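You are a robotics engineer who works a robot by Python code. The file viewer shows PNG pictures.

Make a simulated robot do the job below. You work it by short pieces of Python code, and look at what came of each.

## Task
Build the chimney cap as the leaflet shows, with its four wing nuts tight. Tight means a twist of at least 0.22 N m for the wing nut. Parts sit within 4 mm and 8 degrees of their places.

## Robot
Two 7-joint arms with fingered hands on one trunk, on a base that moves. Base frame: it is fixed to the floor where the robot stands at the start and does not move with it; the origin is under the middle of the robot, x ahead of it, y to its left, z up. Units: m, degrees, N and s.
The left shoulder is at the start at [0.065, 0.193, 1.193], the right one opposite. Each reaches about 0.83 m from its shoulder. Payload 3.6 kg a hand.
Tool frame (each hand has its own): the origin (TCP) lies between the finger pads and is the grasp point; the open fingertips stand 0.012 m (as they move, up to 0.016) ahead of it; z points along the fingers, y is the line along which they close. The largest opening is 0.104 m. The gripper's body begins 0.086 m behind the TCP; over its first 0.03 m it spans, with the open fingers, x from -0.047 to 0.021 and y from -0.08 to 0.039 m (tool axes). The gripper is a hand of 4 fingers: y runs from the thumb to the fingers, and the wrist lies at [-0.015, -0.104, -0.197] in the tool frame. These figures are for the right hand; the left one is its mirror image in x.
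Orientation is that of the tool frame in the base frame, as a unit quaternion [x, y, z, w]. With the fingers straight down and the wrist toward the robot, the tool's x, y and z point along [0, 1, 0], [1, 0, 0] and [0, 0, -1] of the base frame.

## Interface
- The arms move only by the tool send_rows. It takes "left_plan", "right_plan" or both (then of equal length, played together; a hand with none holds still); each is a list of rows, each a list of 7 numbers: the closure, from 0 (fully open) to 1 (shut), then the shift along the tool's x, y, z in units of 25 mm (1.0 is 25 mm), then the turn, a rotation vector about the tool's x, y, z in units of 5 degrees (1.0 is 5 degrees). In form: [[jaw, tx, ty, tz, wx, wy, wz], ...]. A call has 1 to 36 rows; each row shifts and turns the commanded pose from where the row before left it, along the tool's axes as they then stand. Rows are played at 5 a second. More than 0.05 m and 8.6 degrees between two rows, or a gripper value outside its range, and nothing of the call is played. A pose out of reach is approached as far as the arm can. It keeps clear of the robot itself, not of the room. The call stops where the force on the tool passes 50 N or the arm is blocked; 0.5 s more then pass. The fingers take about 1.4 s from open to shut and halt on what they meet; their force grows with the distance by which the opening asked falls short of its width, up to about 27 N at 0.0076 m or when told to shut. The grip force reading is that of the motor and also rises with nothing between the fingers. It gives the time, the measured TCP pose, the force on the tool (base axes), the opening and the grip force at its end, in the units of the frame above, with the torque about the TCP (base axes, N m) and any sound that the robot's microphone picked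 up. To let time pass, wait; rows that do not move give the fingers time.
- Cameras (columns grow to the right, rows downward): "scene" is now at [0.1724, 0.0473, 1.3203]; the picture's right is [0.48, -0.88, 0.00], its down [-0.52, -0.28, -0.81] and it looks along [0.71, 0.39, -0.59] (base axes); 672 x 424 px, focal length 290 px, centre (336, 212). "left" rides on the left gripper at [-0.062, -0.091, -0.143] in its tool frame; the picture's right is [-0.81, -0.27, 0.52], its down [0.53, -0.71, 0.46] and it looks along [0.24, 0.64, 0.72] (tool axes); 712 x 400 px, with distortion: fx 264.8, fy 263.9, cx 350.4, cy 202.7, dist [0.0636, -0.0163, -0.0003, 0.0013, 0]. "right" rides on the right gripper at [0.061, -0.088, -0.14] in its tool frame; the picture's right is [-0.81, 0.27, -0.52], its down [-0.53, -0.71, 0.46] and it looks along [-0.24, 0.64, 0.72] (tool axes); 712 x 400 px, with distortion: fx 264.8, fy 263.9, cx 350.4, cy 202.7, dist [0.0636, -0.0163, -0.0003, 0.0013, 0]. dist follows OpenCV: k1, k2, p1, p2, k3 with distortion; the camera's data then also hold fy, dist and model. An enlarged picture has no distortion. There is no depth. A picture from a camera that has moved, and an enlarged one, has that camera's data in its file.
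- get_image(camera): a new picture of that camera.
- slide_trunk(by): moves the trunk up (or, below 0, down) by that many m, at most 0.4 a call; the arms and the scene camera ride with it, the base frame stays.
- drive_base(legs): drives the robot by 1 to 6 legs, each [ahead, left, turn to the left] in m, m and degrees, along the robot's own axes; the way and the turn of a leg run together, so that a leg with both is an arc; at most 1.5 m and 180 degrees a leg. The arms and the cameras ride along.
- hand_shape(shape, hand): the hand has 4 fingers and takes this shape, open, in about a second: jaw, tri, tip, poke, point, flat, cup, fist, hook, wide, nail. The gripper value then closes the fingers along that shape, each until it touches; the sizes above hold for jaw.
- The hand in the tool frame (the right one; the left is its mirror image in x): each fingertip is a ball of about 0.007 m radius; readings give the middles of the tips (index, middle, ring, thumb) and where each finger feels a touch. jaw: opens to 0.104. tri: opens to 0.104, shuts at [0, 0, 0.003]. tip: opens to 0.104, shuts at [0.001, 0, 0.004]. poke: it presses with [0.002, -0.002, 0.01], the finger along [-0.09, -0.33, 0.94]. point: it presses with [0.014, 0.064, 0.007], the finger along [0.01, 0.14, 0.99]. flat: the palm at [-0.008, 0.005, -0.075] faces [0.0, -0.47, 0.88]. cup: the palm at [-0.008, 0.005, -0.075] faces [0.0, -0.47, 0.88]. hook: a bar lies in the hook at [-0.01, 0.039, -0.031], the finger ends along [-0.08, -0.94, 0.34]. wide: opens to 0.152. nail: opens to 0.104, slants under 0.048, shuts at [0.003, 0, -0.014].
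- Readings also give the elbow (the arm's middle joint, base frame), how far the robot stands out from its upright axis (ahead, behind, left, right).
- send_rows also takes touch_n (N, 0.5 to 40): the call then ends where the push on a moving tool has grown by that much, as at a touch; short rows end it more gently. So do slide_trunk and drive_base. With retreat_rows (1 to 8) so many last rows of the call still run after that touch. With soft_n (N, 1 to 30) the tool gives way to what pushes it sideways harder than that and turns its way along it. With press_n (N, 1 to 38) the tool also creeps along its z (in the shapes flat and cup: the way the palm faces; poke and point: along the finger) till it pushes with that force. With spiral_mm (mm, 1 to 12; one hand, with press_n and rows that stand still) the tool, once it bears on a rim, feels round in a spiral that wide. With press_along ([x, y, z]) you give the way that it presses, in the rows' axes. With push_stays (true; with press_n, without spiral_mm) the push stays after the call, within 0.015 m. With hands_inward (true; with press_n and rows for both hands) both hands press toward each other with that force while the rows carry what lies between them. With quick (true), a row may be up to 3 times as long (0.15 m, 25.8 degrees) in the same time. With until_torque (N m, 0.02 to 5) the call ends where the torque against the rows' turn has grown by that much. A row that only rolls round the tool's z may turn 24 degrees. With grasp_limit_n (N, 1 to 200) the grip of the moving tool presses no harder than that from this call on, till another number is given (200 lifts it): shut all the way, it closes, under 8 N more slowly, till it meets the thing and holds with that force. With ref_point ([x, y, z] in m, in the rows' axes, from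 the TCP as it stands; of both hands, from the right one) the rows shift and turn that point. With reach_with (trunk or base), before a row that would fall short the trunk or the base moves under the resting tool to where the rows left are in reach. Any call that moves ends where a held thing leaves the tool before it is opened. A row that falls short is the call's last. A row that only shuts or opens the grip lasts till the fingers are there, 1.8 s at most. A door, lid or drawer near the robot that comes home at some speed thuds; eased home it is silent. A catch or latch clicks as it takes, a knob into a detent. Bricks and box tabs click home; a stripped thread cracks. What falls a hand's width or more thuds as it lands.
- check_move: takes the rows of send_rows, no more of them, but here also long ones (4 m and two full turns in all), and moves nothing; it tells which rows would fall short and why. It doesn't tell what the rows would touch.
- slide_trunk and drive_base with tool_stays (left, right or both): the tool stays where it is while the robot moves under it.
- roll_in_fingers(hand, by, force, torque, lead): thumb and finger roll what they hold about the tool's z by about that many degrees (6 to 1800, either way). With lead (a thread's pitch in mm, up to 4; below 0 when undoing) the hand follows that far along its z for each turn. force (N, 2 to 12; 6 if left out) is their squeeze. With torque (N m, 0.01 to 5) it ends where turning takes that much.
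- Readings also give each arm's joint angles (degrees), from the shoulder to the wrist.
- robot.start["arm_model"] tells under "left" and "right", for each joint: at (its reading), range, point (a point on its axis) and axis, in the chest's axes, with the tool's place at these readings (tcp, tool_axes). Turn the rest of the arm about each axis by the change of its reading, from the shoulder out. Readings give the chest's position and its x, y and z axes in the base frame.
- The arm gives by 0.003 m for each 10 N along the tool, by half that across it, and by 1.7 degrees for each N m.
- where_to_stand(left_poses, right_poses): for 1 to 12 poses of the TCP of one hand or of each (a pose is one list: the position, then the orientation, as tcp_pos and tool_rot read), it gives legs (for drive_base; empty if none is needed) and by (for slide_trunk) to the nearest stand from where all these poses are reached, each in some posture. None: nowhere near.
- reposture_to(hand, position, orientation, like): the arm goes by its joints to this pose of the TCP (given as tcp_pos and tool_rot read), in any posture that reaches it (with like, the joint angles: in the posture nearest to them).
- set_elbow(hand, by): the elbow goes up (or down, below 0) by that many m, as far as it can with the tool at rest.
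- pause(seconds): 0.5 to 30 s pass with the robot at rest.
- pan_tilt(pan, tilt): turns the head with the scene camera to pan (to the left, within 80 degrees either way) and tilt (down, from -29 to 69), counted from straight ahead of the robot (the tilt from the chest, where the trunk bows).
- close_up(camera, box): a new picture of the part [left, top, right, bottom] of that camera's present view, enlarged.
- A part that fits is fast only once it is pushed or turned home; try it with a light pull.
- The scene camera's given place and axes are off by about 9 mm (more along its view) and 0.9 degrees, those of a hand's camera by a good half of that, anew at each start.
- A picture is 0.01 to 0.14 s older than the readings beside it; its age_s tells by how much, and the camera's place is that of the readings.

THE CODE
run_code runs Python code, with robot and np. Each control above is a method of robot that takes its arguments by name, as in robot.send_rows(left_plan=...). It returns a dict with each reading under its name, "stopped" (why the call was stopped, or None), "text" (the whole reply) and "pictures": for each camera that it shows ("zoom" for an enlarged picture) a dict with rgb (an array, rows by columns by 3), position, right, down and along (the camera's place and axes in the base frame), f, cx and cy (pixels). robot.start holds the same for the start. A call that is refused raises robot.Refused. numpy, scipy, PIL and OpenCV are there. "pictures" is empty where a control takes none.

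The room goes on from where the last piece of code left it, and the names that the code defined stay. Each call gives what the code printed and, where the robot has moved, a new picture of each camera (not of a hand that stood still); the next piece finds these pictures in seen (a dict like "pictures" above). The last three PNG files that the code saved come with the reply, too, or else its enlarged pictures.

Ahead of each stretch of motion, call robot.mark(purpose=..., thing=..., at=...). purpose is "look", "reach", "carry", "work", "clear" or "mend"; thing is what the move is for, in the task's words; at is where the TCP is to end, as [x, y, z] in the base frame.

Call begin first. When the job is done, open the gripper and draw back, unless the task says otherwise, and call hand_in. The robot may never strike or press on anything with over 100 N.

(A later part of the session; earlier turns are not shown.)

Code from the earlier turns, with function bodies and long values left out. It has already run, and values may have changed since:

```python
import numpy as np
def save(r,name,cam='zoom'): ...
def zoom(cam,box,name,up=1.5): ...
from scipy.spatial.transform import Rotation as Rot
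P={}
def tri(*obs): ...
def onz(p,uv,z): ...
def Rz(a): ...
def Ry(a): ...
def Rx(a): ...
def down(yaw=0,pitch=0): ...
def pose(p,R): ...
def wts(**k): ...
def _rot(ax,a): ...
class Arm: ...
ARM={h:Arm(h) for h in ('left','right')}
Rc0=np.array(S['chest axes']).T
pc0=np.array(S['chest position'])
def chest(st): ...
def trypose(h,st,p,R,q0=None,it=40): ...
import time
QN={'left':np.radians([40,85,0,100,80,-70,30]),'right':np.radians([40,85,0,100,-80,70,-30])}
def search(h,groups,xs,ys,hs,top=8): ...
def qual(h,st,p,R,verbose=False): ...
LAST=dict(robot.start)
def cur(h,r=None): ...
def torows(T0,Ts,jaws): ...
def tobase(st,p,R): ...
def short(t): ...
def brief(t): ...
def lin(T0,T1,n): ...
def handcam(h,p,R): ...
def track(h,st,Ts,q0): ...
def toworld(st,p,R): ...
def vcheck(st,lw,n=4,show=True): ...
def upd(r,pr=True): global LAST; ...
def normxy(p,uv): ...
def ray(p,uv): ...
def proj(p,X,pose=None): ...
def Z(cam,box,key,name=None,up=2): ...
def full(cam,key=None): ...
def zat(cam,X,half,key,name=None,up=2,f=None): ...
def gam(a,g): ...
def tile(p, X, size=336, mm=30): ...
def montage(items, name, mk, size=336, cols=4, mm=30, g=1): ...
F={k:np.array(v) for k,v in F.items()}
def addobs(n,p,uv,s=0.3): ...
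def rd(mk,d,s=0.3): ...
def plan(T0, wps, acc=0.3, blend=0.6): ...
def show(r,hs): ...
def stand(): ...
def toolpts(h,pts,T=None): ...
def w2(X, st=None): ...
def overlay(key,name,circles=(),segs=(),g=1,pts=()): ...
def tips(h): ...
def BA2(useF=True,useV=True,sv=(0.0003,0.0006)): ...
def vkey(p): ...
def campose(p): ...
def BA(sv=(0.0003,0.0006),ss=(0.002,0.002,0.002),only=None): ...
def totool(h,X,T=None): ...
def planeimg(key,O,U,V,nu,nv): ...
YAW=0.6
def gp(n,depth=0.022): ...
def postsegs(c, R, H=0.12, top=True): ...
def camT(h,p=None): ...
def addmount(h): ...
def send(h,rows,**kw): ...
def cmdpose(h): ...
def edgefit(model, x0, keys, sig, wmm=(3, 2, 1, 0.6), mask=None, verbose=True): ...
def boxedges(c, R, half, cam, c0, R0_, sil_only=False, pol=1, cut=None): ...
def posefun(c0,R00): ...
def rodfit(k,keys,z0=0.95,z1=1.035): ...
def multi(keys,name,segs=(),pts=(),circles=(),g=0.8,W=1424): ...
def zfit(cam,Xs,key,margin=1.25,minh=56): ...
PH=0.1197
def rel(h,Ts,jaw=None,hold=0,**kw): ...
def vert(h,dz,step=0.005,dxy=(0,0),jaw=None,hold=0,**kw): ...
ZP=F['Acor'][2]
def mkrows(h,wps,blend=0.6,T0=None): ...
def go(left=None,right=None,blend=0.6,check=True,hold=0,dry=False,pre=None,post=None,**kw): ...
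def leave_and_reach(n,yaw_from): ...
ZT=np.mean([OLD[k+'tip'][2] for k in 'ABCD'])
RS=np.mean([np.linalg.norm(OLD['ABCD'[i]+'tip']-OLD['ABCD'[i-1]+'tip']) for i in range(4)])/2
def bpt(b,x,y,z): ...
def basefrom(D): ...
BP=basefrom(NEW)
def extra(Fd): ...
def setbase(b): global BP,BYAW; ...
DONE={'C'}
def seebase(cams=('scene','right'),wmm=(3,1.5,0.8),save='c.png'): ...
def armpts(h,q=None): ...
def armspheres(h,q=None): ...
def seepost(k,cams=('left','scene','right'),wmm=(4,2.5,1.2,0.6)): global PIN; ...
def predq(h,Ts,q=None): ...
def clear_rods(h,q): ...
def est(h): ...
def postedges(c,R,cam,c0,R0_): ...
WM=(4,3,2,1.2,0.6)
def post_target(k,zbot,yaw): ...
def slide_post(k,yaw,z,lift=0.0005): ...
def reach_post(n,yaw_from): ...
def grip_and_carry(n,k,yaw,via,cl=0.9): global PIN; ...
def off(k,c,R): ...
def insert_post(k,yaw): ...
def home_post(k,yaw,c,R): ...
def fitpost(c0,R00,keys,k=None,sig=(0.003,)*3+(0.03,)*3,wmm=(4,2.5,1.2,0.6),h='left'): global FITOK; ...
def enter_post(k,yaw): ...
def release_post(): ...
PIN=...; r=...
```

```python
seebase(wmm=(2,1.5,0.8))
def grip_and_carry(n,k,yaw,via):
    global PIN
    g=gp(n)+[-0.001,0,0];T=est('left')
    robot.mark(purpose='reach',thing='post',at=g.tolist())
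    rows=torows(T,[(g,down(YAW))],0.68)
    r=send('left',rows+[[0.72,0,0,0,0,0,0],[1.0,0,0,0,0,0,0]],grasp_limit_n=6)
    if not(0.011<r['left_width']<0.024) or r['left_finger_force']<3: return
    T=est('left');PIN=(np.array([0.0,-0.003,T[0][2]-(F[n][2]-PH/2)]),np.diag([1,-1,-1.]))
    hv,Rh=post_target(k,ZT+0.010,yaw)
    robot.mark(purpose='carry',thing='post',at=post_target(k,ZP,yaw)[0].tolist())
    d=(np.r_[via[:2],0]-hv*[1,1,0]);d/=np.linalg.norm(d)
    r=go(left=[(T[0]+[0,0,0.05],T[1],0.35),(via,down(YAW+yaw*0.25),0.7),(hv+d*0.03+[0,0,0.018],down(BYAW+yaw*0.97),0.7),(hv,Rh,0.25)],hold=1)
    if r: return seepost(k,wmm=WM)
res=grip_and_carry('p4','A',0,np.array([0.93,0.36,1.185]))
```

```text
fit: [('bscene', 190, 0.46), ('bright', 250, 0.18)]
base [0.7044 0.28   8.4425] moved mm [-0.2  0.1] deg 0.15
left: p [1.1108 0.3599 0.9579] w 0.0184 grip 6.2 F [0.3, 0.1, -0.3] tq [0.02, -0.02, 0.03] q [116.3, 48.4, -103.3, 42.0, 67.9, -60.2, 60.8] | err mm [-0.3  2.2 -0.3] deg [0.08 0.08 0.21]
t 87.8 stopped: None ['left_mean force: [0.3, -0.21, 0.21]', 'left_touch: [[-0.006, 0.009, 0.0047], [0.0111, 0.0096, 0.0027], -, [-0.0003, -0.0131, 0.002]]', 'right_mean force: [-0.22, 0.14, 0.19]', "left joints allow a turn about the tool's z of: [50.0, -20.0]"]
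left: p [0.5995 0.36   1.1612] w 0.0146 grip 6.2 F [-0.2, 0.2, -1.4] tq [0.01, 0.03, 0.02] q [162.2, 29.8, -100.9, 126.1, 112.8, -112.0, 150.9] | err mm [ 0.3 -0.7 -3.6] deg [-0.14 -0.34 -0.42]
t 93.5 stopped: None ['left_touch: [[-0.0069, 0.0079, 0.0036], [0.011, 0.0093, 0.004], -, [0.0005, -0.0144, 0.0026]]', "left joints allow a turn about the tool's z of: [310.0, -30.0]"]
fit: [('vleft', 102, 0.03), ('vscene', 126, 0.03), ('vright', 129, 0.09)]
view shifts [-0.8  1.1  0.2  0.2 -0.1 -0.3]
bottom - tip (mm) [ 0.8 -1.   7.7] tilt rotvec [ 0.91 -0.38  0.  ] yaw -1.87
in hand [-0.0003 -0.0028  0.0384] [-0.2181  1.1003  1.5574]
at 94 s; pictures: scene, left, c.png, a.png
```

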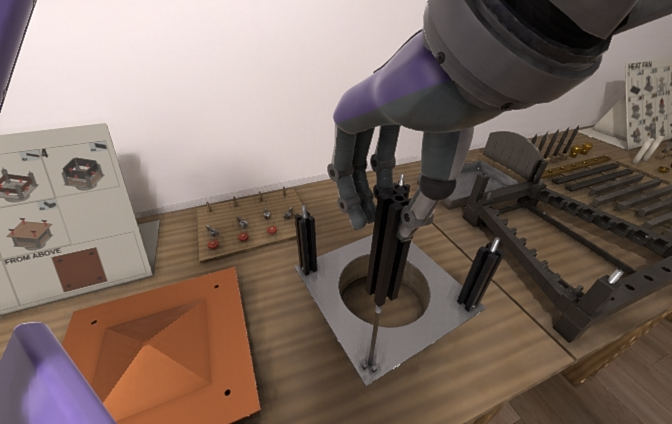

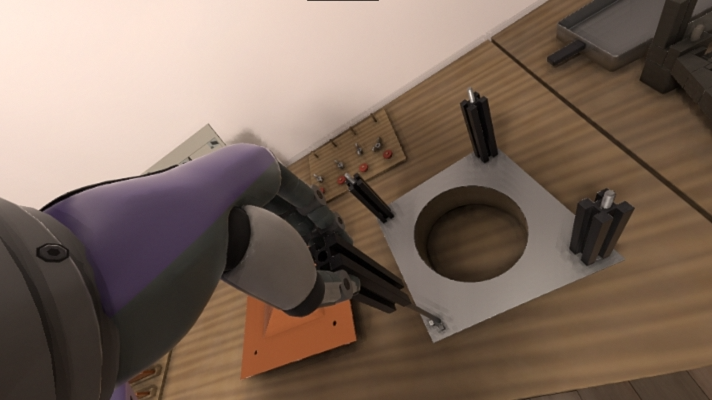

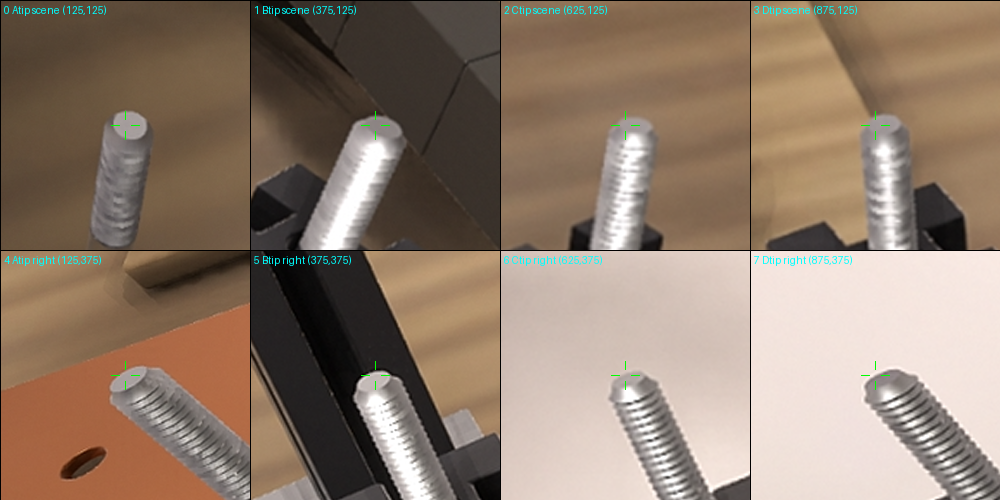

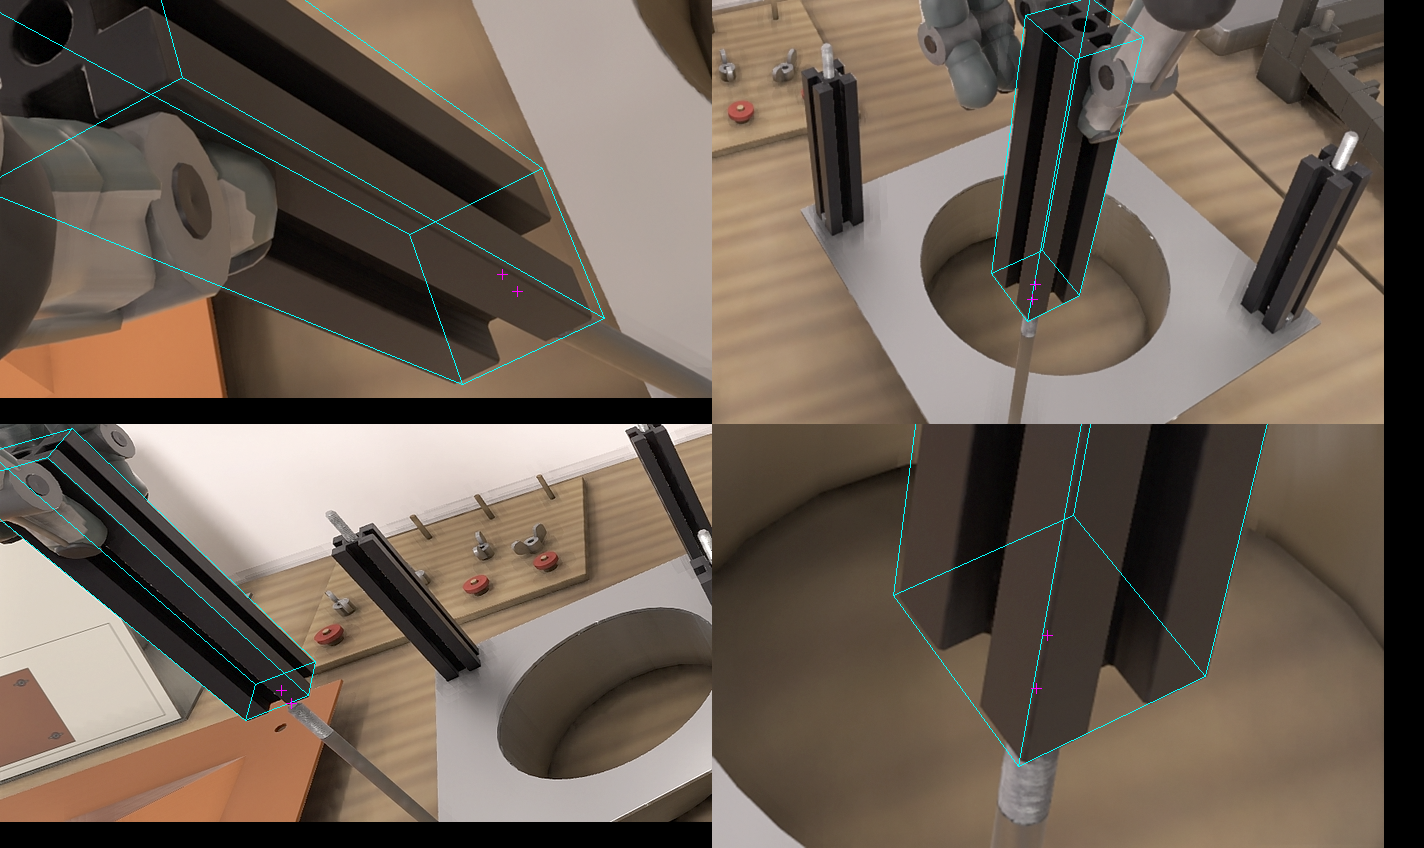

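```python
res=insert_post('A',1.2)
```

```text
arm clearance at the bottom 0.087
left: p [0.5987 0.3611 1.1553] w 0.0146 grip 6.3 F [0.7, 0.2, -2.2] tq [0.0, 0.0, 0.0] q [161.9, 30.1, -101.4, 127.3, 113.1, -111.2, 153.8] | err mm [-0.2 -0.7 -0.9] deg [0.14 0.05 0.17]
t 94.2 stopped: None ['left_touch: [[-0.0055, 0.0081, 0.004], [0.0113, 0.0087, 0.0038], -, [-0.0004, -0.0143, 0.0025]]', "left joints allow a turn about the tool's z of: [310.0, -30.0]"]
fit: [('vleft', 100, 0.05), ('vscene', 123, 0.03), ('vright', 128, 0.08)]
view shifts [-1.2 -0.1  0.3  0.2 -0.2 -0.3]
bottom - tip (mm) [-0.1  0.2  1.7] tilt rotvec [ 0.17  0.02 -0.  ] yaw -0.14
in hand [ 0.0001 -0.0021  0.0372] [-0.2401  1.0906  1.5183]
left: p [0.5978 0.3635 1.1377] w 0.0146 grip 6.1 F [-0.7, 0.0, -0.3] tq [-0.03, 0.01, 0.0] q [160.4, 29.8, -102.4, 129.3, 111.7, -109.7, 156.0] | err mm [-0.5  2.3 -0.3] deg [0.13 0.03 0.17]
t 95.6 stopped: None ['left_touch: [[-0.0059, 0.0083, 0.0034], [0.0104, 0.0086, 0.0043], -, [0.0001, -0.0141, 0.0028]]', "left joints allow a turn about the tool's z of: [50.0, -30.0]"]
fit: [('vleft', 92, 0.04), ('vscene', 111, 0.03), ('vright', 119, 0.09)]
view shifts [-1.1  0.7  0.4  0.1 -0.  -0.2]
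bottom - tip (mm) [ -0.3   0.7 -15.8] tilt rotvec [-0.13 -0.12  0.  ] yaw -0.25
in hand [-0.0006 -0.0025  0.0377] [-0.3474  0.8575  1.5558]
left: p [0.5981 0.3617 1.0137] w 0.0132 grip 6.4 F [0.8, -0.3, -0.7] tq [-0.04, -0.02, 0.01] q [146.8, 24.9, -114.0, 136.6, 95.7, -99.9, 170.2] | err mm [-0.6 -0.2  4. ] deg [-0.08 -0.12  0.18]
t 101.8 stopped: stopped in row 27 (left hand): the force on the tool changed by as much as was asked; the commanded pose now lies on the row's line, as far along as the tool got ['left_touch: [[-0.0064, 0.0086, 0.0043], [0.0117, 0.0092, 0.0037], -, [0.0, -0.0143, 0.0032]]', "left joints allow a turn about the tool's z of: [10.0, -30.0]", "stopped in row 27 (left hand): the force on the tool changed by as much as was asked; the commanded pose now lies on the row's line, as far along as the tool got"]
fit: [('vleft', 65, 0.03), ('vscene', 84, 0.02), ('vright', 95, 0.06)]
view shifts [ 0.   3.1 -0.4 -0.1  0.1  0.1]
bottom - tip (mm) [  -1.4    0.  -140.7] tilt rotvec [-0.08 -0.13  0.  ] yaw 0.11
in hand [-0.0003 -0.004   0.0392] [-0.2844  0.9705  1.2434]
bottom above plate mm 1.1
at 102 s; pictures: scene, left, a.png
```

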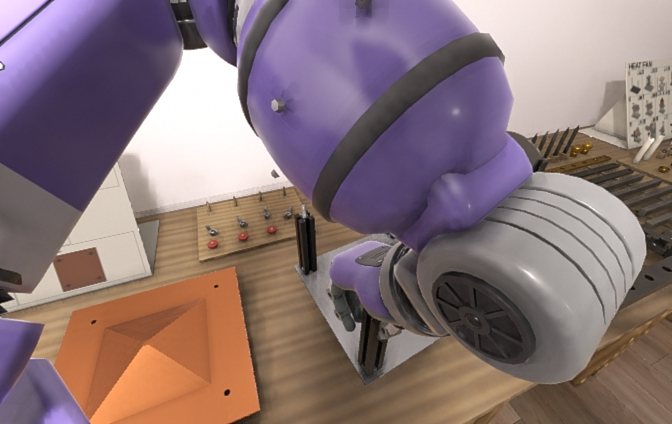

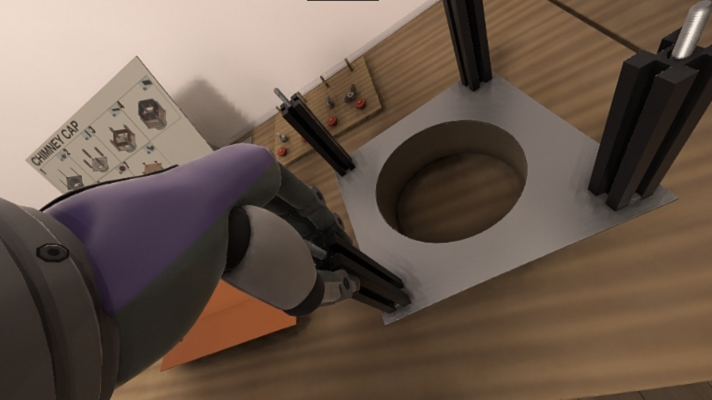

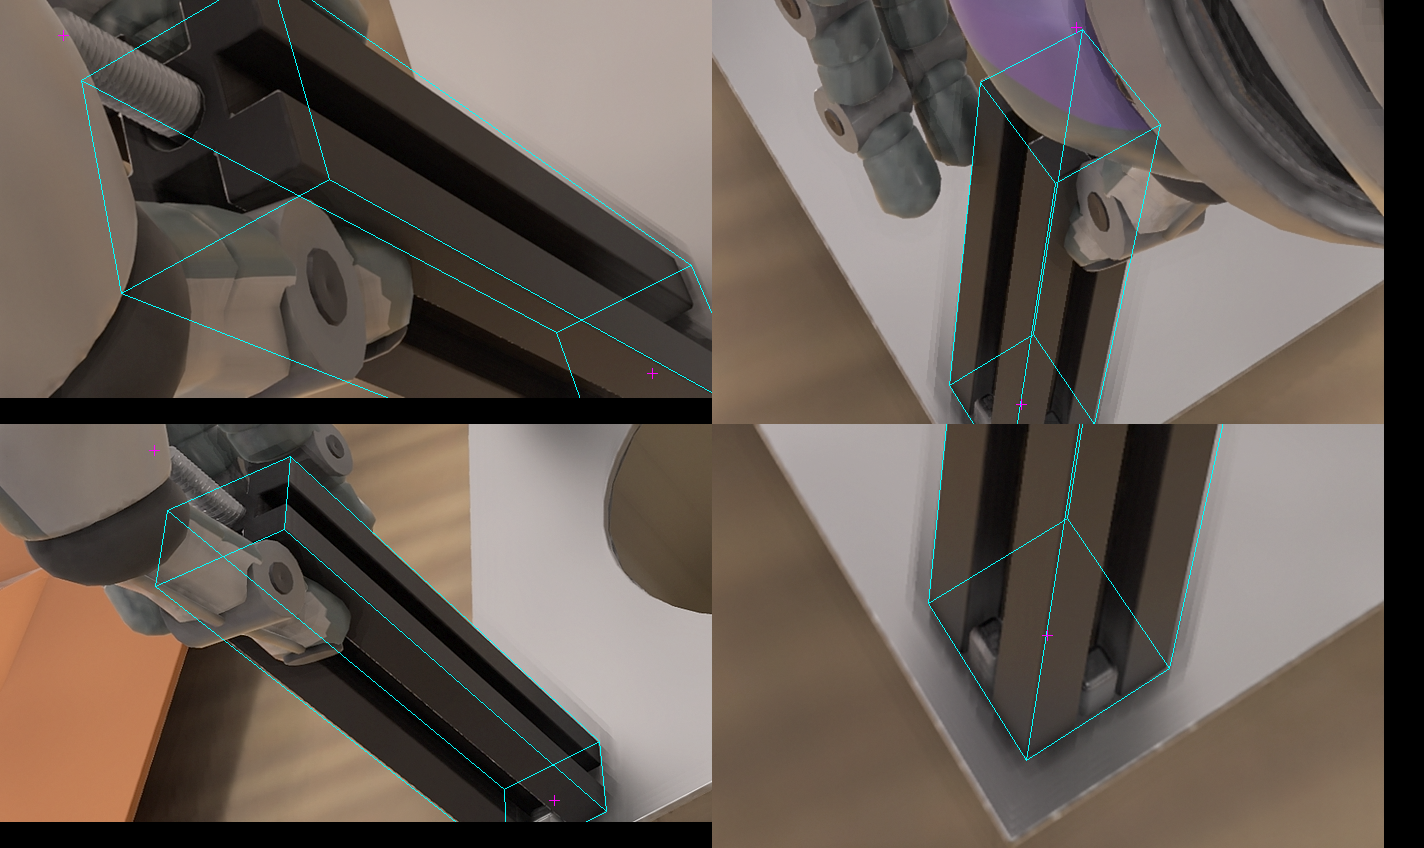

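```python
DONE.add('A')
robot.mark(purpose='clear',thing='post',at=[0.598,0.362,1.09])
zat('right',F['Acor'],40,'u0');ft0=LAST['left_fingertips']
r=send('left',[[0.76,0,0,0,0,0,0]]);print(ft0,LAST['left_fingertips'])
zat('right',F['Acor'],40,'u1');zat('left',F['Atip']-[0,0,0.04],60,'u2');zat('right',F['Atip']-[0,0,0.04],56,'u3')
multi(['u0','u1','u2','u3'],'a.png',pts=[F['Acor']])
```

```text
left: p [0.5999 0.363  1.0138] w 0.0252 grip 0.1 F [3.6, -0.4, -0.8] tq [0.02, -0.05, -0.01] q [146.8, 25.2, -114.1, 136.8, 95.6, -100.0, 170.2] | err mm [1.2 1.1 4.1] deg [ 0.01 -0.19  0.26]
t 103.2 stopped: None ['left_mean force: [1.26, -0.09, -0.63]', 'left_touch: [-, -, -, [0.0001, -0.0172, -0.0004]]', 'right_mean force: [0.11, -0.06, -0.12]', "left joints allow a turn about the tool's z of: [10.0, -30.0]"]
[[-0.006, 0.0141, 0.0038], [0.011, 0.0155, 0.0041], [0.0274, 0.0088, -0.0002], [-0.0004, -0.0151, 0.0032]] [[-0.0064, 0.0193, 0.0037], [0.0108, 0.0193, 0.0027], [0.0268, 0.0145, 0.0011], [-0.0011, -0.0185, 0.0023]]
at 103 s; pictures: scene, left, a.png
```

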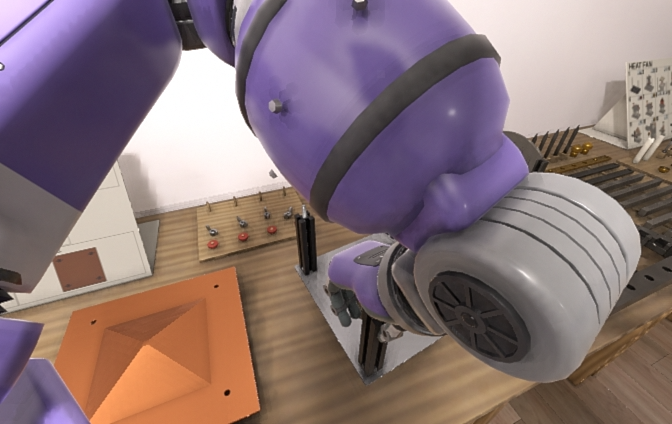

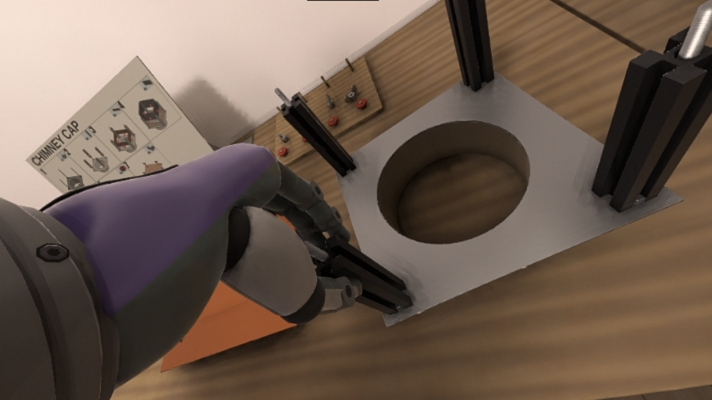

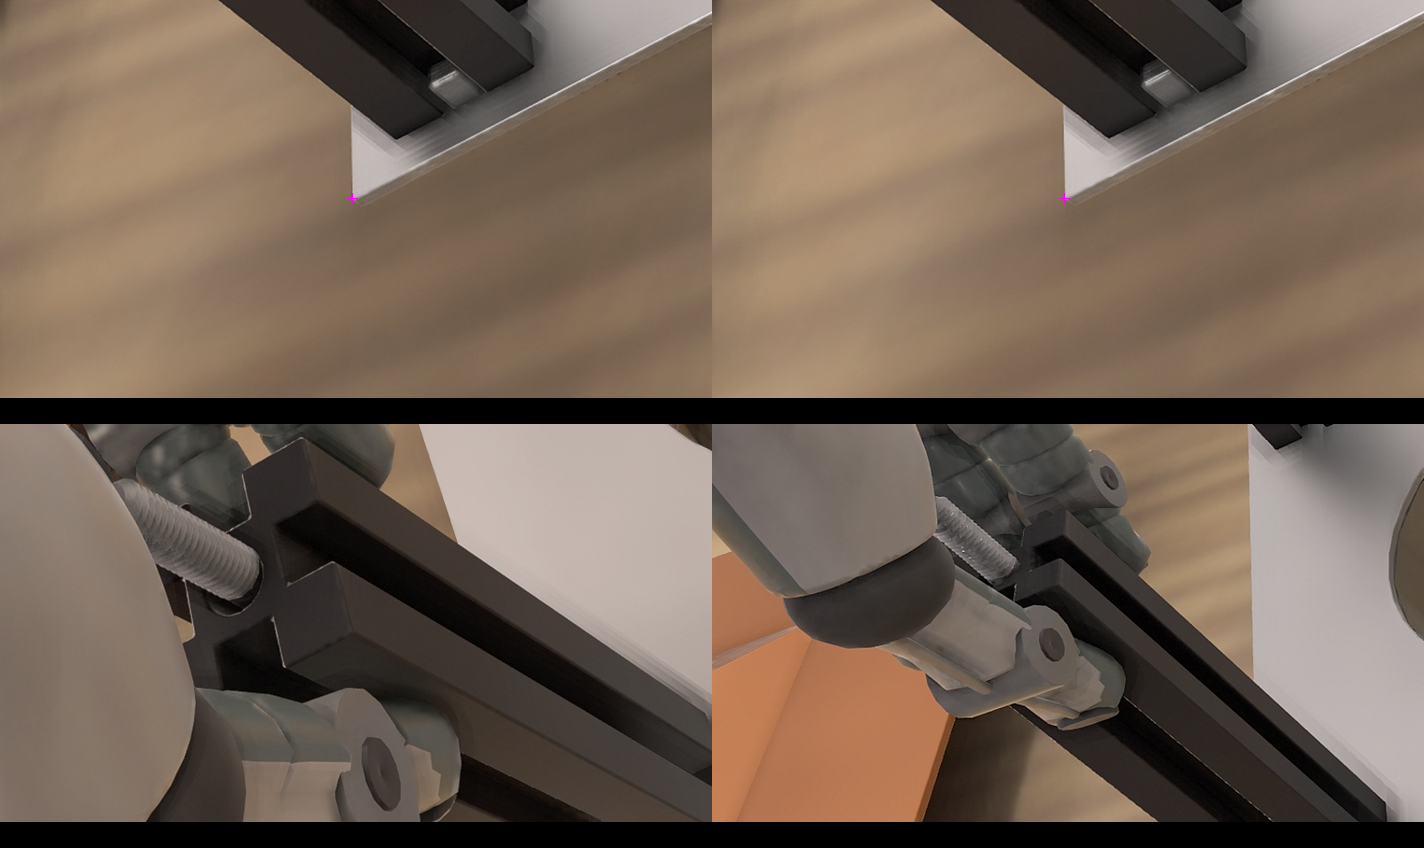

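```python
robot.mark(purpose='clear',thing='post',at=[0.598,0.362,1.009])
r=send('left',[[0.76,0,0,0.08,0,0,0],[0.72,0,0,0.08,0,0,0],[0.72,0,0,0.08,0,0,0]],touch_n=6);print(LAST['left_fingertips'])
zat('right',F['Acor'],40,'u1');zat('left',F['Atip']-[0,0,0.04],60,'u2');zat('right',F['Atip']-[0,0,0.04],56,'u3')
multi(['u0','u1','u2','u3'],'a.png',pts=[F['Acor']])
```

```text
left: p [0.5972 0.3625 1.0089] w 0.027 grip 0.0 F [-0.3, -0.4, 0.2] tq [-0.03, -0.02, -0.02] q [146.1, 24.5, -114.4, 136.5, 95.0, -99.6, 170.7] | err mm [-1.5  0.6 -0.8] deg [ 0.08 -0.1   0.17]
t 104.2 stopped: None ["left joints allow a turn about the tool's z of: [10.0, 0.0]"]
[[-0.0063, 0.0222, 0.004], [0.0109, 0.0207, 0.0044], [0.0277, 0.021, 0.0008], [-0.0003, -0.023, 0.0041]]
at 104 s; pictures: scene, left, a.png
```

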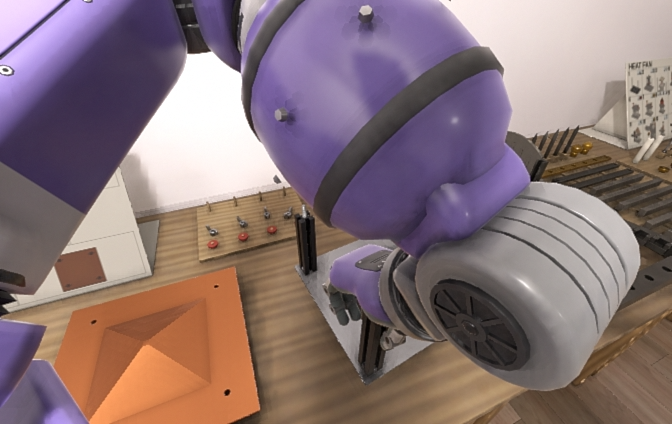

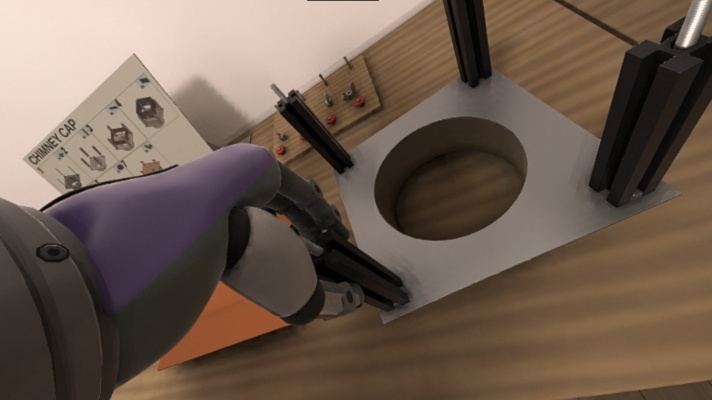

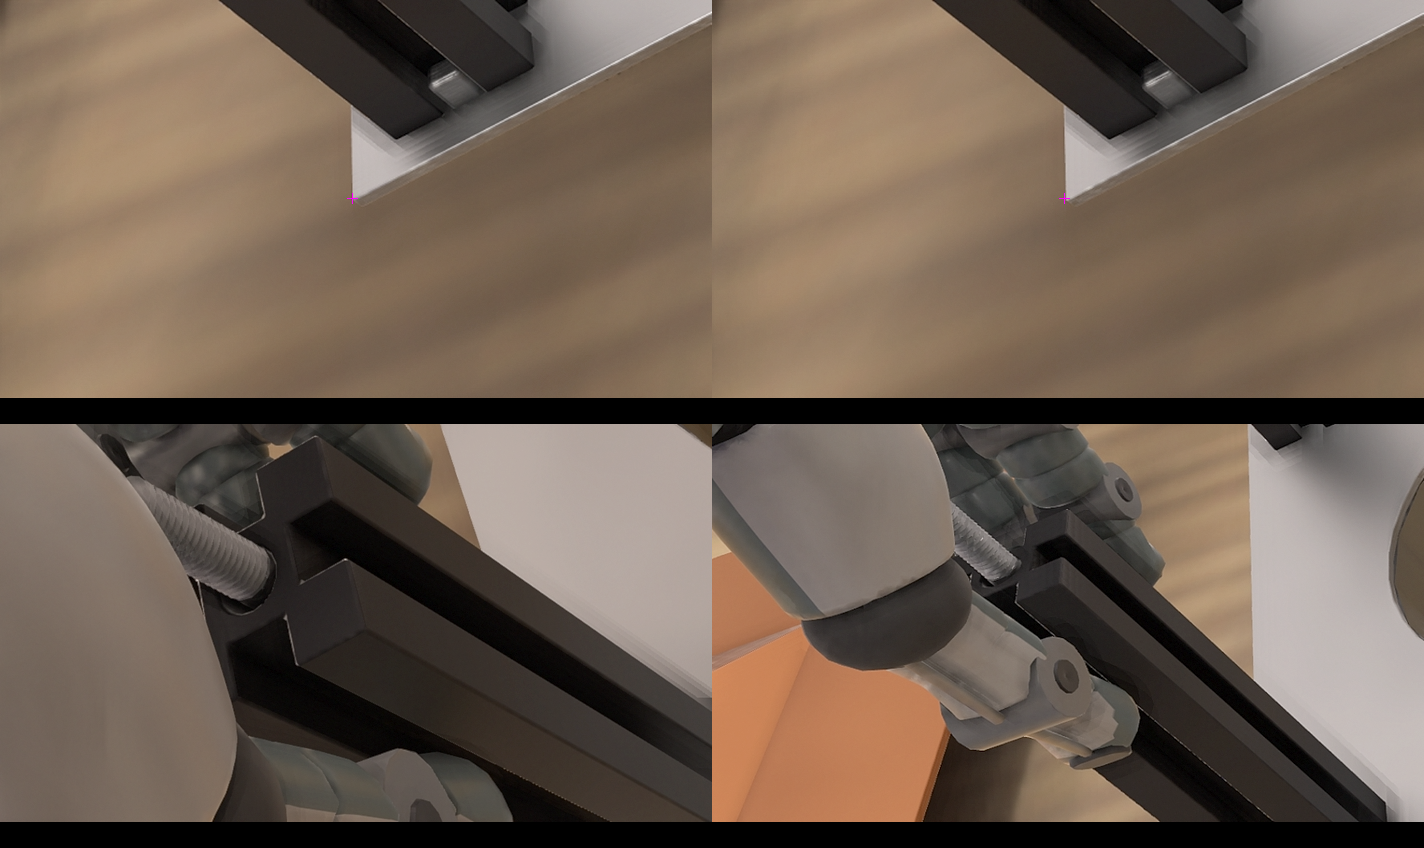

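```python
for k,o in {
'p1tr':[('S2',(443,572)),('L2',(585,660))],
'p2tr':[('S2',(564,523)),('L2',(602,507))],
'p3tr':[('S2',(688,480)),('L2',(618,364))],
'p2tl':[('S2',(283,432)),('L2',(256,730))],
'rackc':[('S2',(458,727)),('L2',(744,726))],
'p1br':[('S2',(476,648)),('L2',(676,660))],
}.items(): print(k,*tri(*o))
for z in (0.9,0.905):
    print(z,[onz('S2',u,z).round(3).tolist() for u in [(443,572),(564,523),(688,480),(797,433),(154,475),(283,432),(404,392),(518,353)]])
for z in (0.93,0.935):
    print(z,[onz('S2',u,z).round(3).tolist() for u in [(868,294),(967,258),(1062,224),(1155,194),(586,231),(692,196),(786,163),(880,132)]])
def chk(h,wps,n=5,jaw=0.7):
    T0=est(h);Ts=[];T=T0
    for w in wps:
        Ts+=lin(T,w[:2],w[2] if len(w)>2 else n);T=Ts[-1]
    t=brief(robot.check_move(**{h+'_plan':torows(T0,Ts,jaw)})['text']);return t[:260]
T=est('left')
for x,z in ((0.55,0.895),(0.68,0.895),(0.74,0.925),(0.87,0.925)):
    print(x,chk('left',[(T[0]+[0,0,0.1],T[1],2),((0.8,0.6,1.12),down(5),5),((0.75,1.0,1.08),down(3),6),((x,1.2,1.02),down(3),4),((x,1.2,z),down(3),3)]))
```

```text
p1tr [0.5531 1.0828 0.9007] [0.0003 0.0003]
p2tr [0.5941 1.0822 0.902 ] [0.0003 0.0003]
p3tr [0.6398 1.0887 0.8984] [0.0001 0.0001]
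p2tl [0.59   1.2594 0.8995] [0.0003 0.0003]
rackc [0.5317 1.0735 0.8535] [0.0008 0.0008]
p1br [0.5518 1.0823 0.8725] [0.0002 0.0002]
0.9 [[0.554, 1.084, 0.9], [0.596, 1.087, 0.9], [0.638, 1.085, 0.9], [0.683, 1.09, 0.9], [0.547, 1.257, 0.9], [0.59, 1.258, 0.9], [0.633, 1.258, 0.9], [0.676, 1.26, 0.9]]
0.905 [[0.549, 1.072, 0.905], [0.591, 1.075, 0.905], [0.633, 1.072, 0.905], [0.677, 1.078, 0.905], [0.542, 1.242, 0.905], [0.585, 1.243, 0.905], [0.627, 1.244, 0.905], [0.67, 1.246, 0.905]]
0.93 [[0.74, 1.116, 0.93], [0.784, 1.119, 0.93], [0.828, 1.121, 0.93], [0.871, 1.119, 0.93], [0.727, 1.281, 0.93], [0.774, 1.285, 0.93], [0.819, 1.292, 0.93], [0.865, 1.296, 0.93]]
0.935 [[0.733, 1.102, 0.935], [0.776, 1.105, 0.935], [0.819, 1.107, 0.935], [0.862, 1.105, 0.935], [0.72, 1.265, 0.935], [0.766, 1.269, 0.935], [0.81, 1.276, 0.935], [0.856, 1.28, 0.935]]
0.55 left hand would fall short: row 4, 5, 6, 7, 8, 9, 10, 11, 12, 13, 14, 15, 16, 17, 18, 19, 20 (row 4: joint 4 at its end (1 is at the shoulder); short by 0.031 m and 1.0 degrees; another posture of the arm reaches the last pose; with reach_with the robot looks 
0.68 left hand would fall short: row 4, 5, 6, 7, 8, 9, 10, 11, 12, 13, 14, 15, 16, 17, 18, 19, 20 (row 4: joint 4 at its end (1 is at the shoulder); short by 0.031 m and 1.0 degrees; another posture of the arm reaches the last pose; with reach_with the robot looks 
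0.74 left hand would fall short: row 4, 5, 6, 7, 8, 9, 10, 11, 12, 13, 14, 15, 16, 17, 18, 19, 20 (row 4: joint 4 at its end (1 is at the shoulder); short by 0.031 m and 1.0 degrees; another posture of the arm reaches the last pose; with reach_with the robot looks 
0.87 left hand would fall short: row 4, 5, 6, 7, 8, 9, 10, 11, 12, 13, 14, 15, 16, 17, 18, 19, 20 (row 4: joint 4 at its end (1 is at the shoulder); short by 0.031 m and 1.0 degrees; no clear posture reaches the last pose from here; it does with the base 0.0 m ahea
at 104 s; pictures: scene
```

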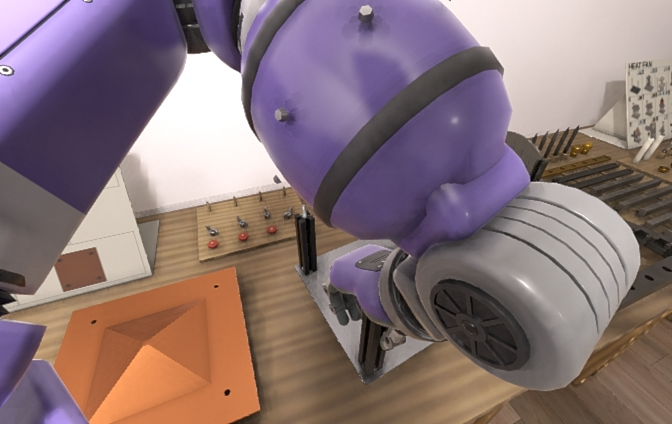

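```python
def virt(st,p,R):
    # pose in the present frame that has the same place on the robot as (p,R) has at stand st
    return toworld(stand(),*tobase(st,p,R))
def vchk(st,wps,h='left',jaw=0.7,first=None):
    T0=est(h);Ts=list(first or [])+[virt(st,np.array(w[0],float),w[1]) for w in wps]
    t=brief(robot.check_move(**{h+'_plan':torows(T0,Ts,jaw)})['text'])
    return t.replace('left hand would fall short: ','').replace(' (1 is at the shoulder)','').split('; with reach_with')[0][:200]
def side(s): 
    v={'front':(-1,0),'back':(1,0),'left':(0,1),'right':(0,-1)}[s];return bpt(BP,RS*v[0],RS*v[1],0)
def arc(st,az,rad,z,yaw):
    # TCP such that the wrist stands at azimuth az and distance rad from the left shoulder
    sh=np.array(st[:2])+Rz(st[2])[:2,:2]@[0.065,0.193];R=down(yaw)
    w=sh+rad*np.array([np.cos(np.radians(az)),np.sin(np.radians(az))])
    return np.r_[w-(R@[0.015,-0.104,-0.197])[:2],z],R
T=est('left');first=[(T[0]+[0,0,0.09],T[1])]
def cycle(st,x,z,s,yaw,zt):
    g=np.array([x,1.175,z]);t=side(s);Rt=down(BYAW+yaw)
    out=[arc(st,-25,0.38,1.12,0),arc(st,20,0.38,1.1,0),arc(st,55,0.4,1.06,2),(g+[0,0,0.08],down(1.5)),(g,down(1.5)),(g+[0,0,0.09],down(1.5)),
         arc(st,55,0.4,1.08,0),arc(st,20,0.38,1.12,yaw*0.15),arc(st,-25,0.38,1.14,yaw*0.55),(t+[0,0,1.125],Rt),(t+[0,0,zt],Rt)]
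    return out
for st in [(0.293,0.587,-56.4),(0.293,0.587,-45),(0.293,0.587,-35),(0.293,0.587,-25)]:
    print(st)
    for x,z,s,yaw in ((0.55,0.89,'front',-180),(0.55,0.89,'front',0),(0.59,0.89,'back',0),(0.85,0.927,'right',-90),(0.68,0.89,'left',-90)):
        print('  ',x,s,yaw,vchk(st,cycle(st,x,z,s,yaw,0.95),first=first))
```

```text
(0.293, 0.587, -56.4)
   0.55 front -180 row 5, 6, 7, 8 (row 5: joint 2, 6 at its end; short by 0.315 m and 0.0 degrees; another posture of the arm reaches the last pose
   0.55 front 0 row 5, 6, 7, 8 (row 5: joint 2, 6 at its end; short by 0.315 m and 0.0 degrees; another posture of the arm reaches the last pose
   0.59 back 0 row 5, 6, 7, 8 (row 5: joint 2, 6 at its end; short by 0.278 m and 0.0 degrees; another posture of the arm reaches the last pose
   0.85 right -90 row 5, 6, 7 (row 5: the arm is stretched; short by 0.004 m and 0.0 degrees; another posture of the arm reaches the last pose
   0.68 left -90 every row is in reach
(0.293, 0.587, -45)
   0.55 front -180 row 5, 6, 7, 8 (row 5: joint 1, 2, 6 at its end; short by 0.207 m and 0.0 degrees; another posture of the arm reaches the last pose
   0.55 front 0 row 5, 6, 7, 8 (row 5: joint 1, 2, 6 at its end; short by 0.207 m and 0.0 degrees; another posture of the arm reaches the last pose
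   0.59 back 0 row 5, 6, 7, 8 (row 5: joint 1, 2, 6 at its end; short by 0.149 m and 0.0 degrees; another posture of the arm reaches the last pose
   0.85 right -90 every row is in reach
   0.68 left -90 every row is in reach
(0.293, 0.587, -35)
   0.55 front -180 row 5, 6, 7, 8 (row 5: joint 1, 2 at its end; short by 0.137 m and 0.0 degrees; another posture of the arm reaches the last pose
   0.55 front 0 row 5, 6, 7, 8 (row 5: joint 1, 2 at its end; short by 0.137 m and 0.0 degrees; another posture of the arm reaches the last pose
   0.59 back 0 row 5, 6, 7 (row 5: joint 1, 2 at its end; short by 0.066 m and 0.0 degrees; another posture of the arm reaches the last pose
   0.85 right -90 every row is in reach
   0.68 left -90 row 6 (row 6: joint 1, 2 at its end; short by 0.011 m and 0.0 degrees; another posture of the arm reaches the last pose
(0.293, 0.587, -25)
   0.55 front -180 row 5, 6, 7, 12 (row 5: joint 1, 2 at its end; short by 0.063 m and 0.0 degrees; the last pose is in reach with the trunk moved by -0.05 m
   0.55 front 0 row 5, 6, 7 (row 5: joint 1, 2 at its end; short by 0.063 m and 0.0 degrees; another posture of the arm reaches the last pose
   0.59 back 0 row 6, 7 (row 6: joint 1, 2 at its end; short by 0.077 m and 0.0 degrees; another posture of the arm reaches the last pose
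   0.85 right -90 every row is in reach
   0.68 left -90 every row is in reach
at 104 s; pictures: scene
```

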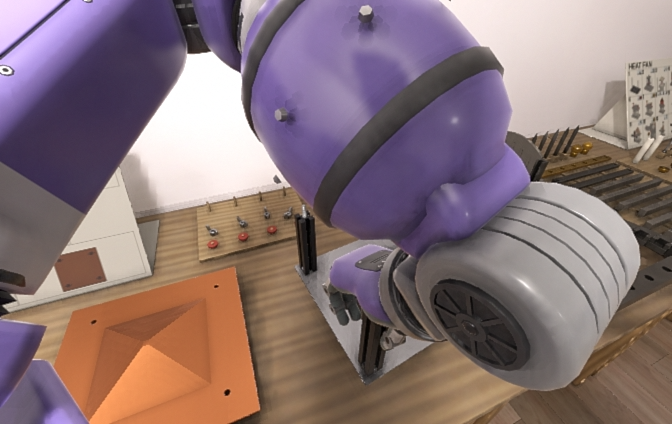

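```python
def emu(h,st,q,Ts,gain=0.0,pw=5,W=None):
    a=ARM[h];pc,Rc=chest(st);mid=(a.lo+a.hi)/2;hw=(a.hi-a.lo)/2;out=[];q=np.array(q,float)
    Wi=np.diag(W if W is not None else np.ones(7))
    for p,R in Ts:
        pt=Rc.T@(p-pc);Rt=Rc.T@R
        for k in range(8):
            x,R_,pts,axs=a.fk(q);e=np.r_[pt-x,0.2*Rot.from_matrix(Rt@R_.T).as_rotvec()]
            J=np.vstack([np.cross(axs,x-pts).T,0.2*axs.T]);Ji=Wi@J.T@np.linalg.inv(J@Wi@J.T+2e-5*np.eye(6));dq=Ji@e
            if k==0 and gain: dq+=(np.eye(7)-Ji@J)@(-gain*np.sign(q-mid)*np.abs((q-mid)/hw)**pw)
            elif np.linalg.norm(e)<2e-4: break
            q=np.clip(q+dq*min(1,0.3/np.abs(dq).max()),a.lo,a.hi)
        out.append((q.copy(),np.linalg.norm(e),pts@Rc.T+pc))
    return out
def fkw(h,st,q):
    pc,Rc=chest(st);x,R,pts,_=ARM[h].fk(q);return Rc@x+pc,Rc@R
data=[([92.2,32.2,-28.5,82.1,59.9,-93.5,-5.9],[66.2,59.3,-13.7,68.4,30.5,-79.5,43.1]),
([102.7,32.8,-55.5,109.1,63.5,-89.4,36.8],[90.6,59.9,-53.3,59.3,42.5,-73.0,54.3]),
([91.2,59.0,-53.4,57.8,42.1,-72.7,53.7],[148.4,59.8,-97.0,116.8,78.3,-116.1,106.3]),
([66.2,59.3,-13.7,68.4,30.5,-79.5,43.2],[113.7,29.6,-53.7,102.1,71.4,-96.1,35.6]),
([50.3,66.6,-2.4,73.1,37.3,-77.2,41.4],[105.3,29.7,-29.3,74.8,62.1,-100.7,-5.7]),
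([144.7,63.2,-104.4,123.3,72.5,-108.3,112.2],[116.3,48.8,-103.4,42.6,67.8,-60.2,61.1]),
([116.3,48.4,-103.3,42.0,67.9,-60.2,60.8],[162.2,29.8,-100.9,126.1,112.8,-112.0,150.9]),
([148.1,61.8,-100.1,119.5,77.0,-112.7,107.8],[136.8,64.2,-110.3,126.6,63.8,-101.6,118.7]),
([47.2,96.7,13.0,104.8,95.4,-85.6,16.3],[50.6,72.1,1.7,82.4,42.3,-87.2,42.6])]
st0=stand()
for a,b in data:
    a,b=np.radians(a),np.radians(b);Ts=lin(fkw('left',st0,a),fkw('left',st0,b),20)
    print(np.degrees(b).round(),[np.degrees(emu('left',st0,a,Ts,g)[-1][0])[[0,1,2]].round().tolist() for g in (0,0.05,0.2)],'elbow z',round((ARM['left'].fk(a)[2][3]@Rc0.T+pc0)[2],2),round((ARM['left'].fk(b)[2][3]@Rc0.T+pc0)[2],2))
```

```text
[ 66.  59. -14.  68.  30. -80.  43.] [[66.0, 59.0, -12.0], [67.0, 61.0, -16.0], [71.0, 65.0, -27.0]] elbow z 1.11 1.08
[ 91.  60. -53.  59.  42. -73.  54.] [[90.0, 60.0, -51.0], [91.0, 60.0, -54.0], [94.0, 61.0, -61.0]] elbow z 1.14 1.13
[ 148.   60.  -97.  117.   78. -116.  106.] [[145.0, 60.0, -93.0], [146.0, 60.0, -94.0], [146.0, 60.0, -94.0]] elbow z 1.13 1.29
[114.  30. -54. 102.  71. -96.  36.] [[102.0, 19.0, -35.0], [105.0, 22.0, -40.0], [112.0, 28.0, -51.0]] elbow z 1.08 1.2
[ 105.   30.  -29.   75.   62. -101.   -6.] [[105.0, 30.0, -29.0], [106.0, 31.0, -32.0], [109.0, 35.0, -40.0]] elbow z 1.09 1.17
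[ 116.   49. -103.   43.   68.  -60.   61.] [[119.0, 48.0, -110.0], [116.0, 49.0, -103.0], [112.0, 49.0, -91.0]] elbow z 1.27 1.19
[ 162.   30. -101.  126.  113. -112.  151.] [[159.0, 30.0, -97.0], [159.0, 30.0, -97.0], [160.0, 30.0, -98.0]] elbow z 1.19 1.39
[ 137.   64. -110.  127.   64. -102.  119.] [[135.0, 64.0, -109.0], [133.0, 65.0, -105.0], [129.0, 65.0, -101.0]] elbow z 1.28 1.24
[ 51.  72.   2.  82.  42. -87.  43.] [[51.0, 72.0, 2.0], [51.0, 75.0, -2.0], [52.0, 79.0, -8.0]] elbow z 1.24 1.12
at 104 s; pictures: none, as the robot has not moved
```

```python
def clear_pts(pts):
    d=(pts[5]-pts[4]);d/=np.linalg.norm(d);best=9
    for X,rad in [(pts[3],0.058),(pts[4],0.048),(pts[4]+d*0.085,0.068),(pts[5],0.05),((pts[2]+pts[3])/2,0.06)]:
        for k in 'ABCD':
            t=F[k+'tip'];best=min(best,np.linalg.norm(X-np.r_[t[:2],min(t[2],X[2])])-rad-(0.003 if X[2]>1.06 else 0.017))
        best=min(best,X[2]-rad-0.94)
    return best
def dense(T0,wps,step=0.05):
    Ts=[];T=T0
    for w in wps:
        n=max(1,int(max(np.linalg.norm(w[0]-T[0])/step,np.degrees(Rot.from_matrix(T[1].T@w[1]).magnitude())/9)));Ts+=lin(T,(np.array(w[0]),w[1]),n);T=Ts[-1]
    return Ts
def score(h,st,q,wps,g=0.06):
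    a=ARM[h];o=emu(h,st,q,dense(fkw(h,st,q),wps),g)
    m=min(np.degrees(np.minimum(x[0]-a.lo,a.hi-x[0])).min() for x in o);e=max(x[1] for x in o);cl=min(clear_pts(x[2]) for x in o[-6:])
    return (-e*1000 if e>0.002 else m),cl,o[-1][0]
def swivels(h,st,T):
    a=ARM[h];pc,Rc=chest(st);q,e,_=a.ik(Rc.T@(T[0]-pc),Rc.T@T[1],QN[h],it=60);out=[]
    for sgn in (1,-1):
        qq=q.copy();prev=None
        for i in range(40):
            x,R_,pts,axs=a.fk(qq);J=np.vstack([np.cross(axs,x-pts).T,axs.T]);n=np.linalg.svd(J)[2][-1]
            if prev is None: n*=sgn*np.sign(n[2])
            elif n@prev<0:n=-n
            prev=n;qq,e,pts=a.ik(Rc.T@(T[0]-pc),Rc.T@T[1],qq+0.1*n,it=10)
            if e>1e-3 or np.any(qq<=a.lo+0.02) or np.any(qq>=a.hi-0.02):break
            if i%2==0: out.append((float((Rc@pts[3]+pc)[2]),qq.copy()))
    return sorted(out,key=lambda o:o[0])
def topick(st,x,z): 
    g=np.array([x,1.175,z]);return [arc(st,55,0.42,1.07,2),(g+[0,0,0.08],down(1.5)),(g,down(1.5))]
def toplace(st,s,yaw,zt=0.95):
    t=side(s);Rt=down(BYAW+yaw);return [arc(st,-20,0.38,1.14,yaw*0.5),(t+[0,0,1.125],Rt),(t+[0,0,zt],Rt)]
t=time.time()
for hd in (-45,-35,-25):
    st=(0.293,0.587,hd);print(hd)
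    for ez,q in swivels('left',st,arc(st,20,0.38,1.12,0))[::2]:
        if not 1.0<ez<1.36: continue
        pk=[round(score('left',st,q,topick(st,x,z))[0]) for x,z in ((0.55,0.89),(0.68,0.89),(0.853,0.927))]
        pl=[score('left',st,q,toplace(st,s,y))[:2] for s,y in (('front',0),('front',-180),('back',0),('left',-90),('right',-90))]
        print('  ',round(ez,2),np.degrees(q).round()[:3],pk,[(round(a),round(b*1000)) for a,b in pl])
print(time.time()-t)
```

```text
-45
   1.09 [12. 66. 67.] [-3, -3, -3] [(-183, 53), (-62, 43), (-57, 61), (7, 107), (-53, 58)]
   1.11 [-6. 68. 77.] [5, 5, 5] [(-182, 53), (-60, 41), (-48, 59), (11, 107), (-44, 55)]
   1.14 [-24.  69.  88.] [14, 14, 14] [(-182, 53), (-60, 38), (-39, 55), (11, 107), (-36, 50)]
   1.16 [-42.  69. 100.] [23, 23, 23] [(-182, 53), (-60, 36), (-34, 50), (7, 107), (-33, 44)]
   1.2 [-60.  67. 111.] [9, 9, 9] [(-182, 53), (-61, 36), (-36, 45), (0, 107), (-35, 38)]
-35
   1.09 [35. 67. 41.] [-5, -5, -5] [(-22, 57), (5, 19), (-18, 43), (7, 34), (7, 12)]
   1.12 [18. 72. 50.] [0, 0, 0] [(-271, 78), (-158, 47), (-152, 39), (3, 107), (-154, 40)]
   1.14 [ 1. 76. 62.] [4, 6, 6] [(-271, 78), (-158, 48), (-152, 39), (8, 107), (-154, 40)]
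   1.16 [-16.  77.  76.] [13, 14, 14] [(-271, 77), (-158, 49), (-152, 39), (12, 107), (-154, 39)]
   1.17 [-34.  78.  90.] [22, 23, 23] [(-270, 77), (-159, 50), (-152, 38), (11, 107), (-154, 39)]
   1.19 [-51.  77. 104.] [16, 16, 16] [(-269, 77), (-159, 51), (-152, 38), (3, 107), (-155, 41)]
-25
   1.09 [57. 62. 19.] [-5, 0, 0] [(-17, 52), (2, 33), (-12, 47), (2, 13), (2, 24)]
   1.12 [47. 73. 19.] [-3, 1, 1] [(-17, 52), (5, 33), (-11, 47), (11, 35), (11, 25)]
   1.16 [31. 81. 27.] [-2, 2, 2] [(-351, 99), (-248, 95), (-264, 71), (-24, 110), (-263, 79)]
   1.18 [14. 84. 41.] [2, 6, 6] [(-351, 99), (-248, 95), (-264, 70), (-22, 110), (-263, 79)]
   1.19 [-3. 86. 56.] [8, 12, 12] [(-352, 99), (-248, 95), (-264, 70), (-18, 109), (-263, 79)]
   1.19 [-19.  86.  71.] [17, 20, 20] [(-352, 99), (-248, 96), (-264, 70), (-9, 108), (-264, 79)]
   1.2 [-36.  87.  87.] [26, 28, 28] [(-352, 99), (-248, 96), (-265, 70), (1, 107), (-264, 79)]
   1.2 [-53.  86. 103.] [15, 15, 15] [(-352, 99), (-248, 96), (-265, 70), (1, 107), (-264, 80)]
11.012520790100098
at 104 s; pictures: none, as the robot has not moved
```

```python
def topick(st,x,z): 
    g=np.array([x,1.175,z]);return [(g+[0,-0.03,0.09],down(1.5)),(g,down(1.5))]
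def toplace(st,s,yaw,zt=0.95):
    t=side(s);Rt=down(BYAW+yaw);return [arc(st,-25,0.42,1.14,yaw*0.5),(t+[0,0,1.125],Rt),(t+[0,0,zt],Rt)]
t=time.time();out=[]
for x0 in (0.25,0.32,0.39):
  for y0 in (0.5,0.57):
    for hd in (-30,-20,-10):
        st=(x0,y0,hd)
        for ez,q in swivels('left',st,arc(st,25,0.44,1.08,0))[::3]:
            if not(1.0<ez<1.3 and q[0]>0.3): continue
            pk=[round(score('left',st,q,topick(st,x,z))[0]) for x,z in ((0.55,0.89),(0.853,0.927))]
            if min(pk)<0: continue
            pl=[score('left',st,q,toplace(st,s,y))[:2] for s,y in (('front',-180),('back',0),('back',-180),('left',-90),('right',-90))]
            out.append((min(pk+[pl[0][0],max(pl[1][0],pl[2][0]),pl[3][0],pl[4][0]]),st,round(ez,2),np.degrees(q).round()[:3],pk,[(round(a),round(b*1000)) for a,b in pl]))
out.sort(key=lambda o:-o[0])
for o in out[:10]:print(o[1:])
print(time.time()-t)
```

```text
((0.39, 0.5, -10), 1.23, array([ 153.,   79., -118.]), [2, 11], [(13, 31), (13, 80), (4, 53), (9, 107), (17, 56)])
((0.39, 0.5, -10), 1.21, array([131.,  80., -92.]), [1, 29], [(11, 23), (9, 61), (2, 49), (9, 107), (18, 39)])
((0.39, 0.5, -10), 1.19, array([109.,  79., -66.]), [1, 29], [(9, 15), (-2, 44), (0, 43), (9, 107), (16, 20)])
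((0.25, 0.57, -20), 1.14, array([51., 76.,  4.]), [7, 29], [(1, 46), (-6, 50), (-87, 72), (12, 34), (10, 44)])
((0.39, 0.5, -10), 1.17, array([ 88.,  75., -40.]), [2, 25], [(7, 9), (-8, 44), (-10, 40), (9, 54), (13, 7)])
((0.39, 0.5, -20), 1.14, array([51., 76.,  4.]), [1, 19], [(10, -3), (-19, 46), (-8, 43), (2, 16), (12, -10)])
((0.25, 0.57, -20), 1.08, array([58., 59., 15.]), [2, 17], [(-2, 43), (-11, 50), (-86, 70), (4, 10), (4, 43)])
((0.39, 0.57, -20), 1.14, array([51., 76.,  4.]), [0, 16], [(4, 8), (-17, 44), (-13, 39), (11, 28), (9, 1)])
((0.32, 0.57, -20), 1.14, array([51., 76.,  4.]), [3, 24], [(6, 27), (-14, 42), (-34, 38), (12, 26), (11, 19)])
((0.39, 0.5, -10), 1.12, array([ 73.,  66., -15.]), [5, 30], [(4, 6), (-15, 44), (-15, 39), (9, 17), (9, 0)])
24.345855236053467
at 104 s; pictures: none, as the robot has not moved
```

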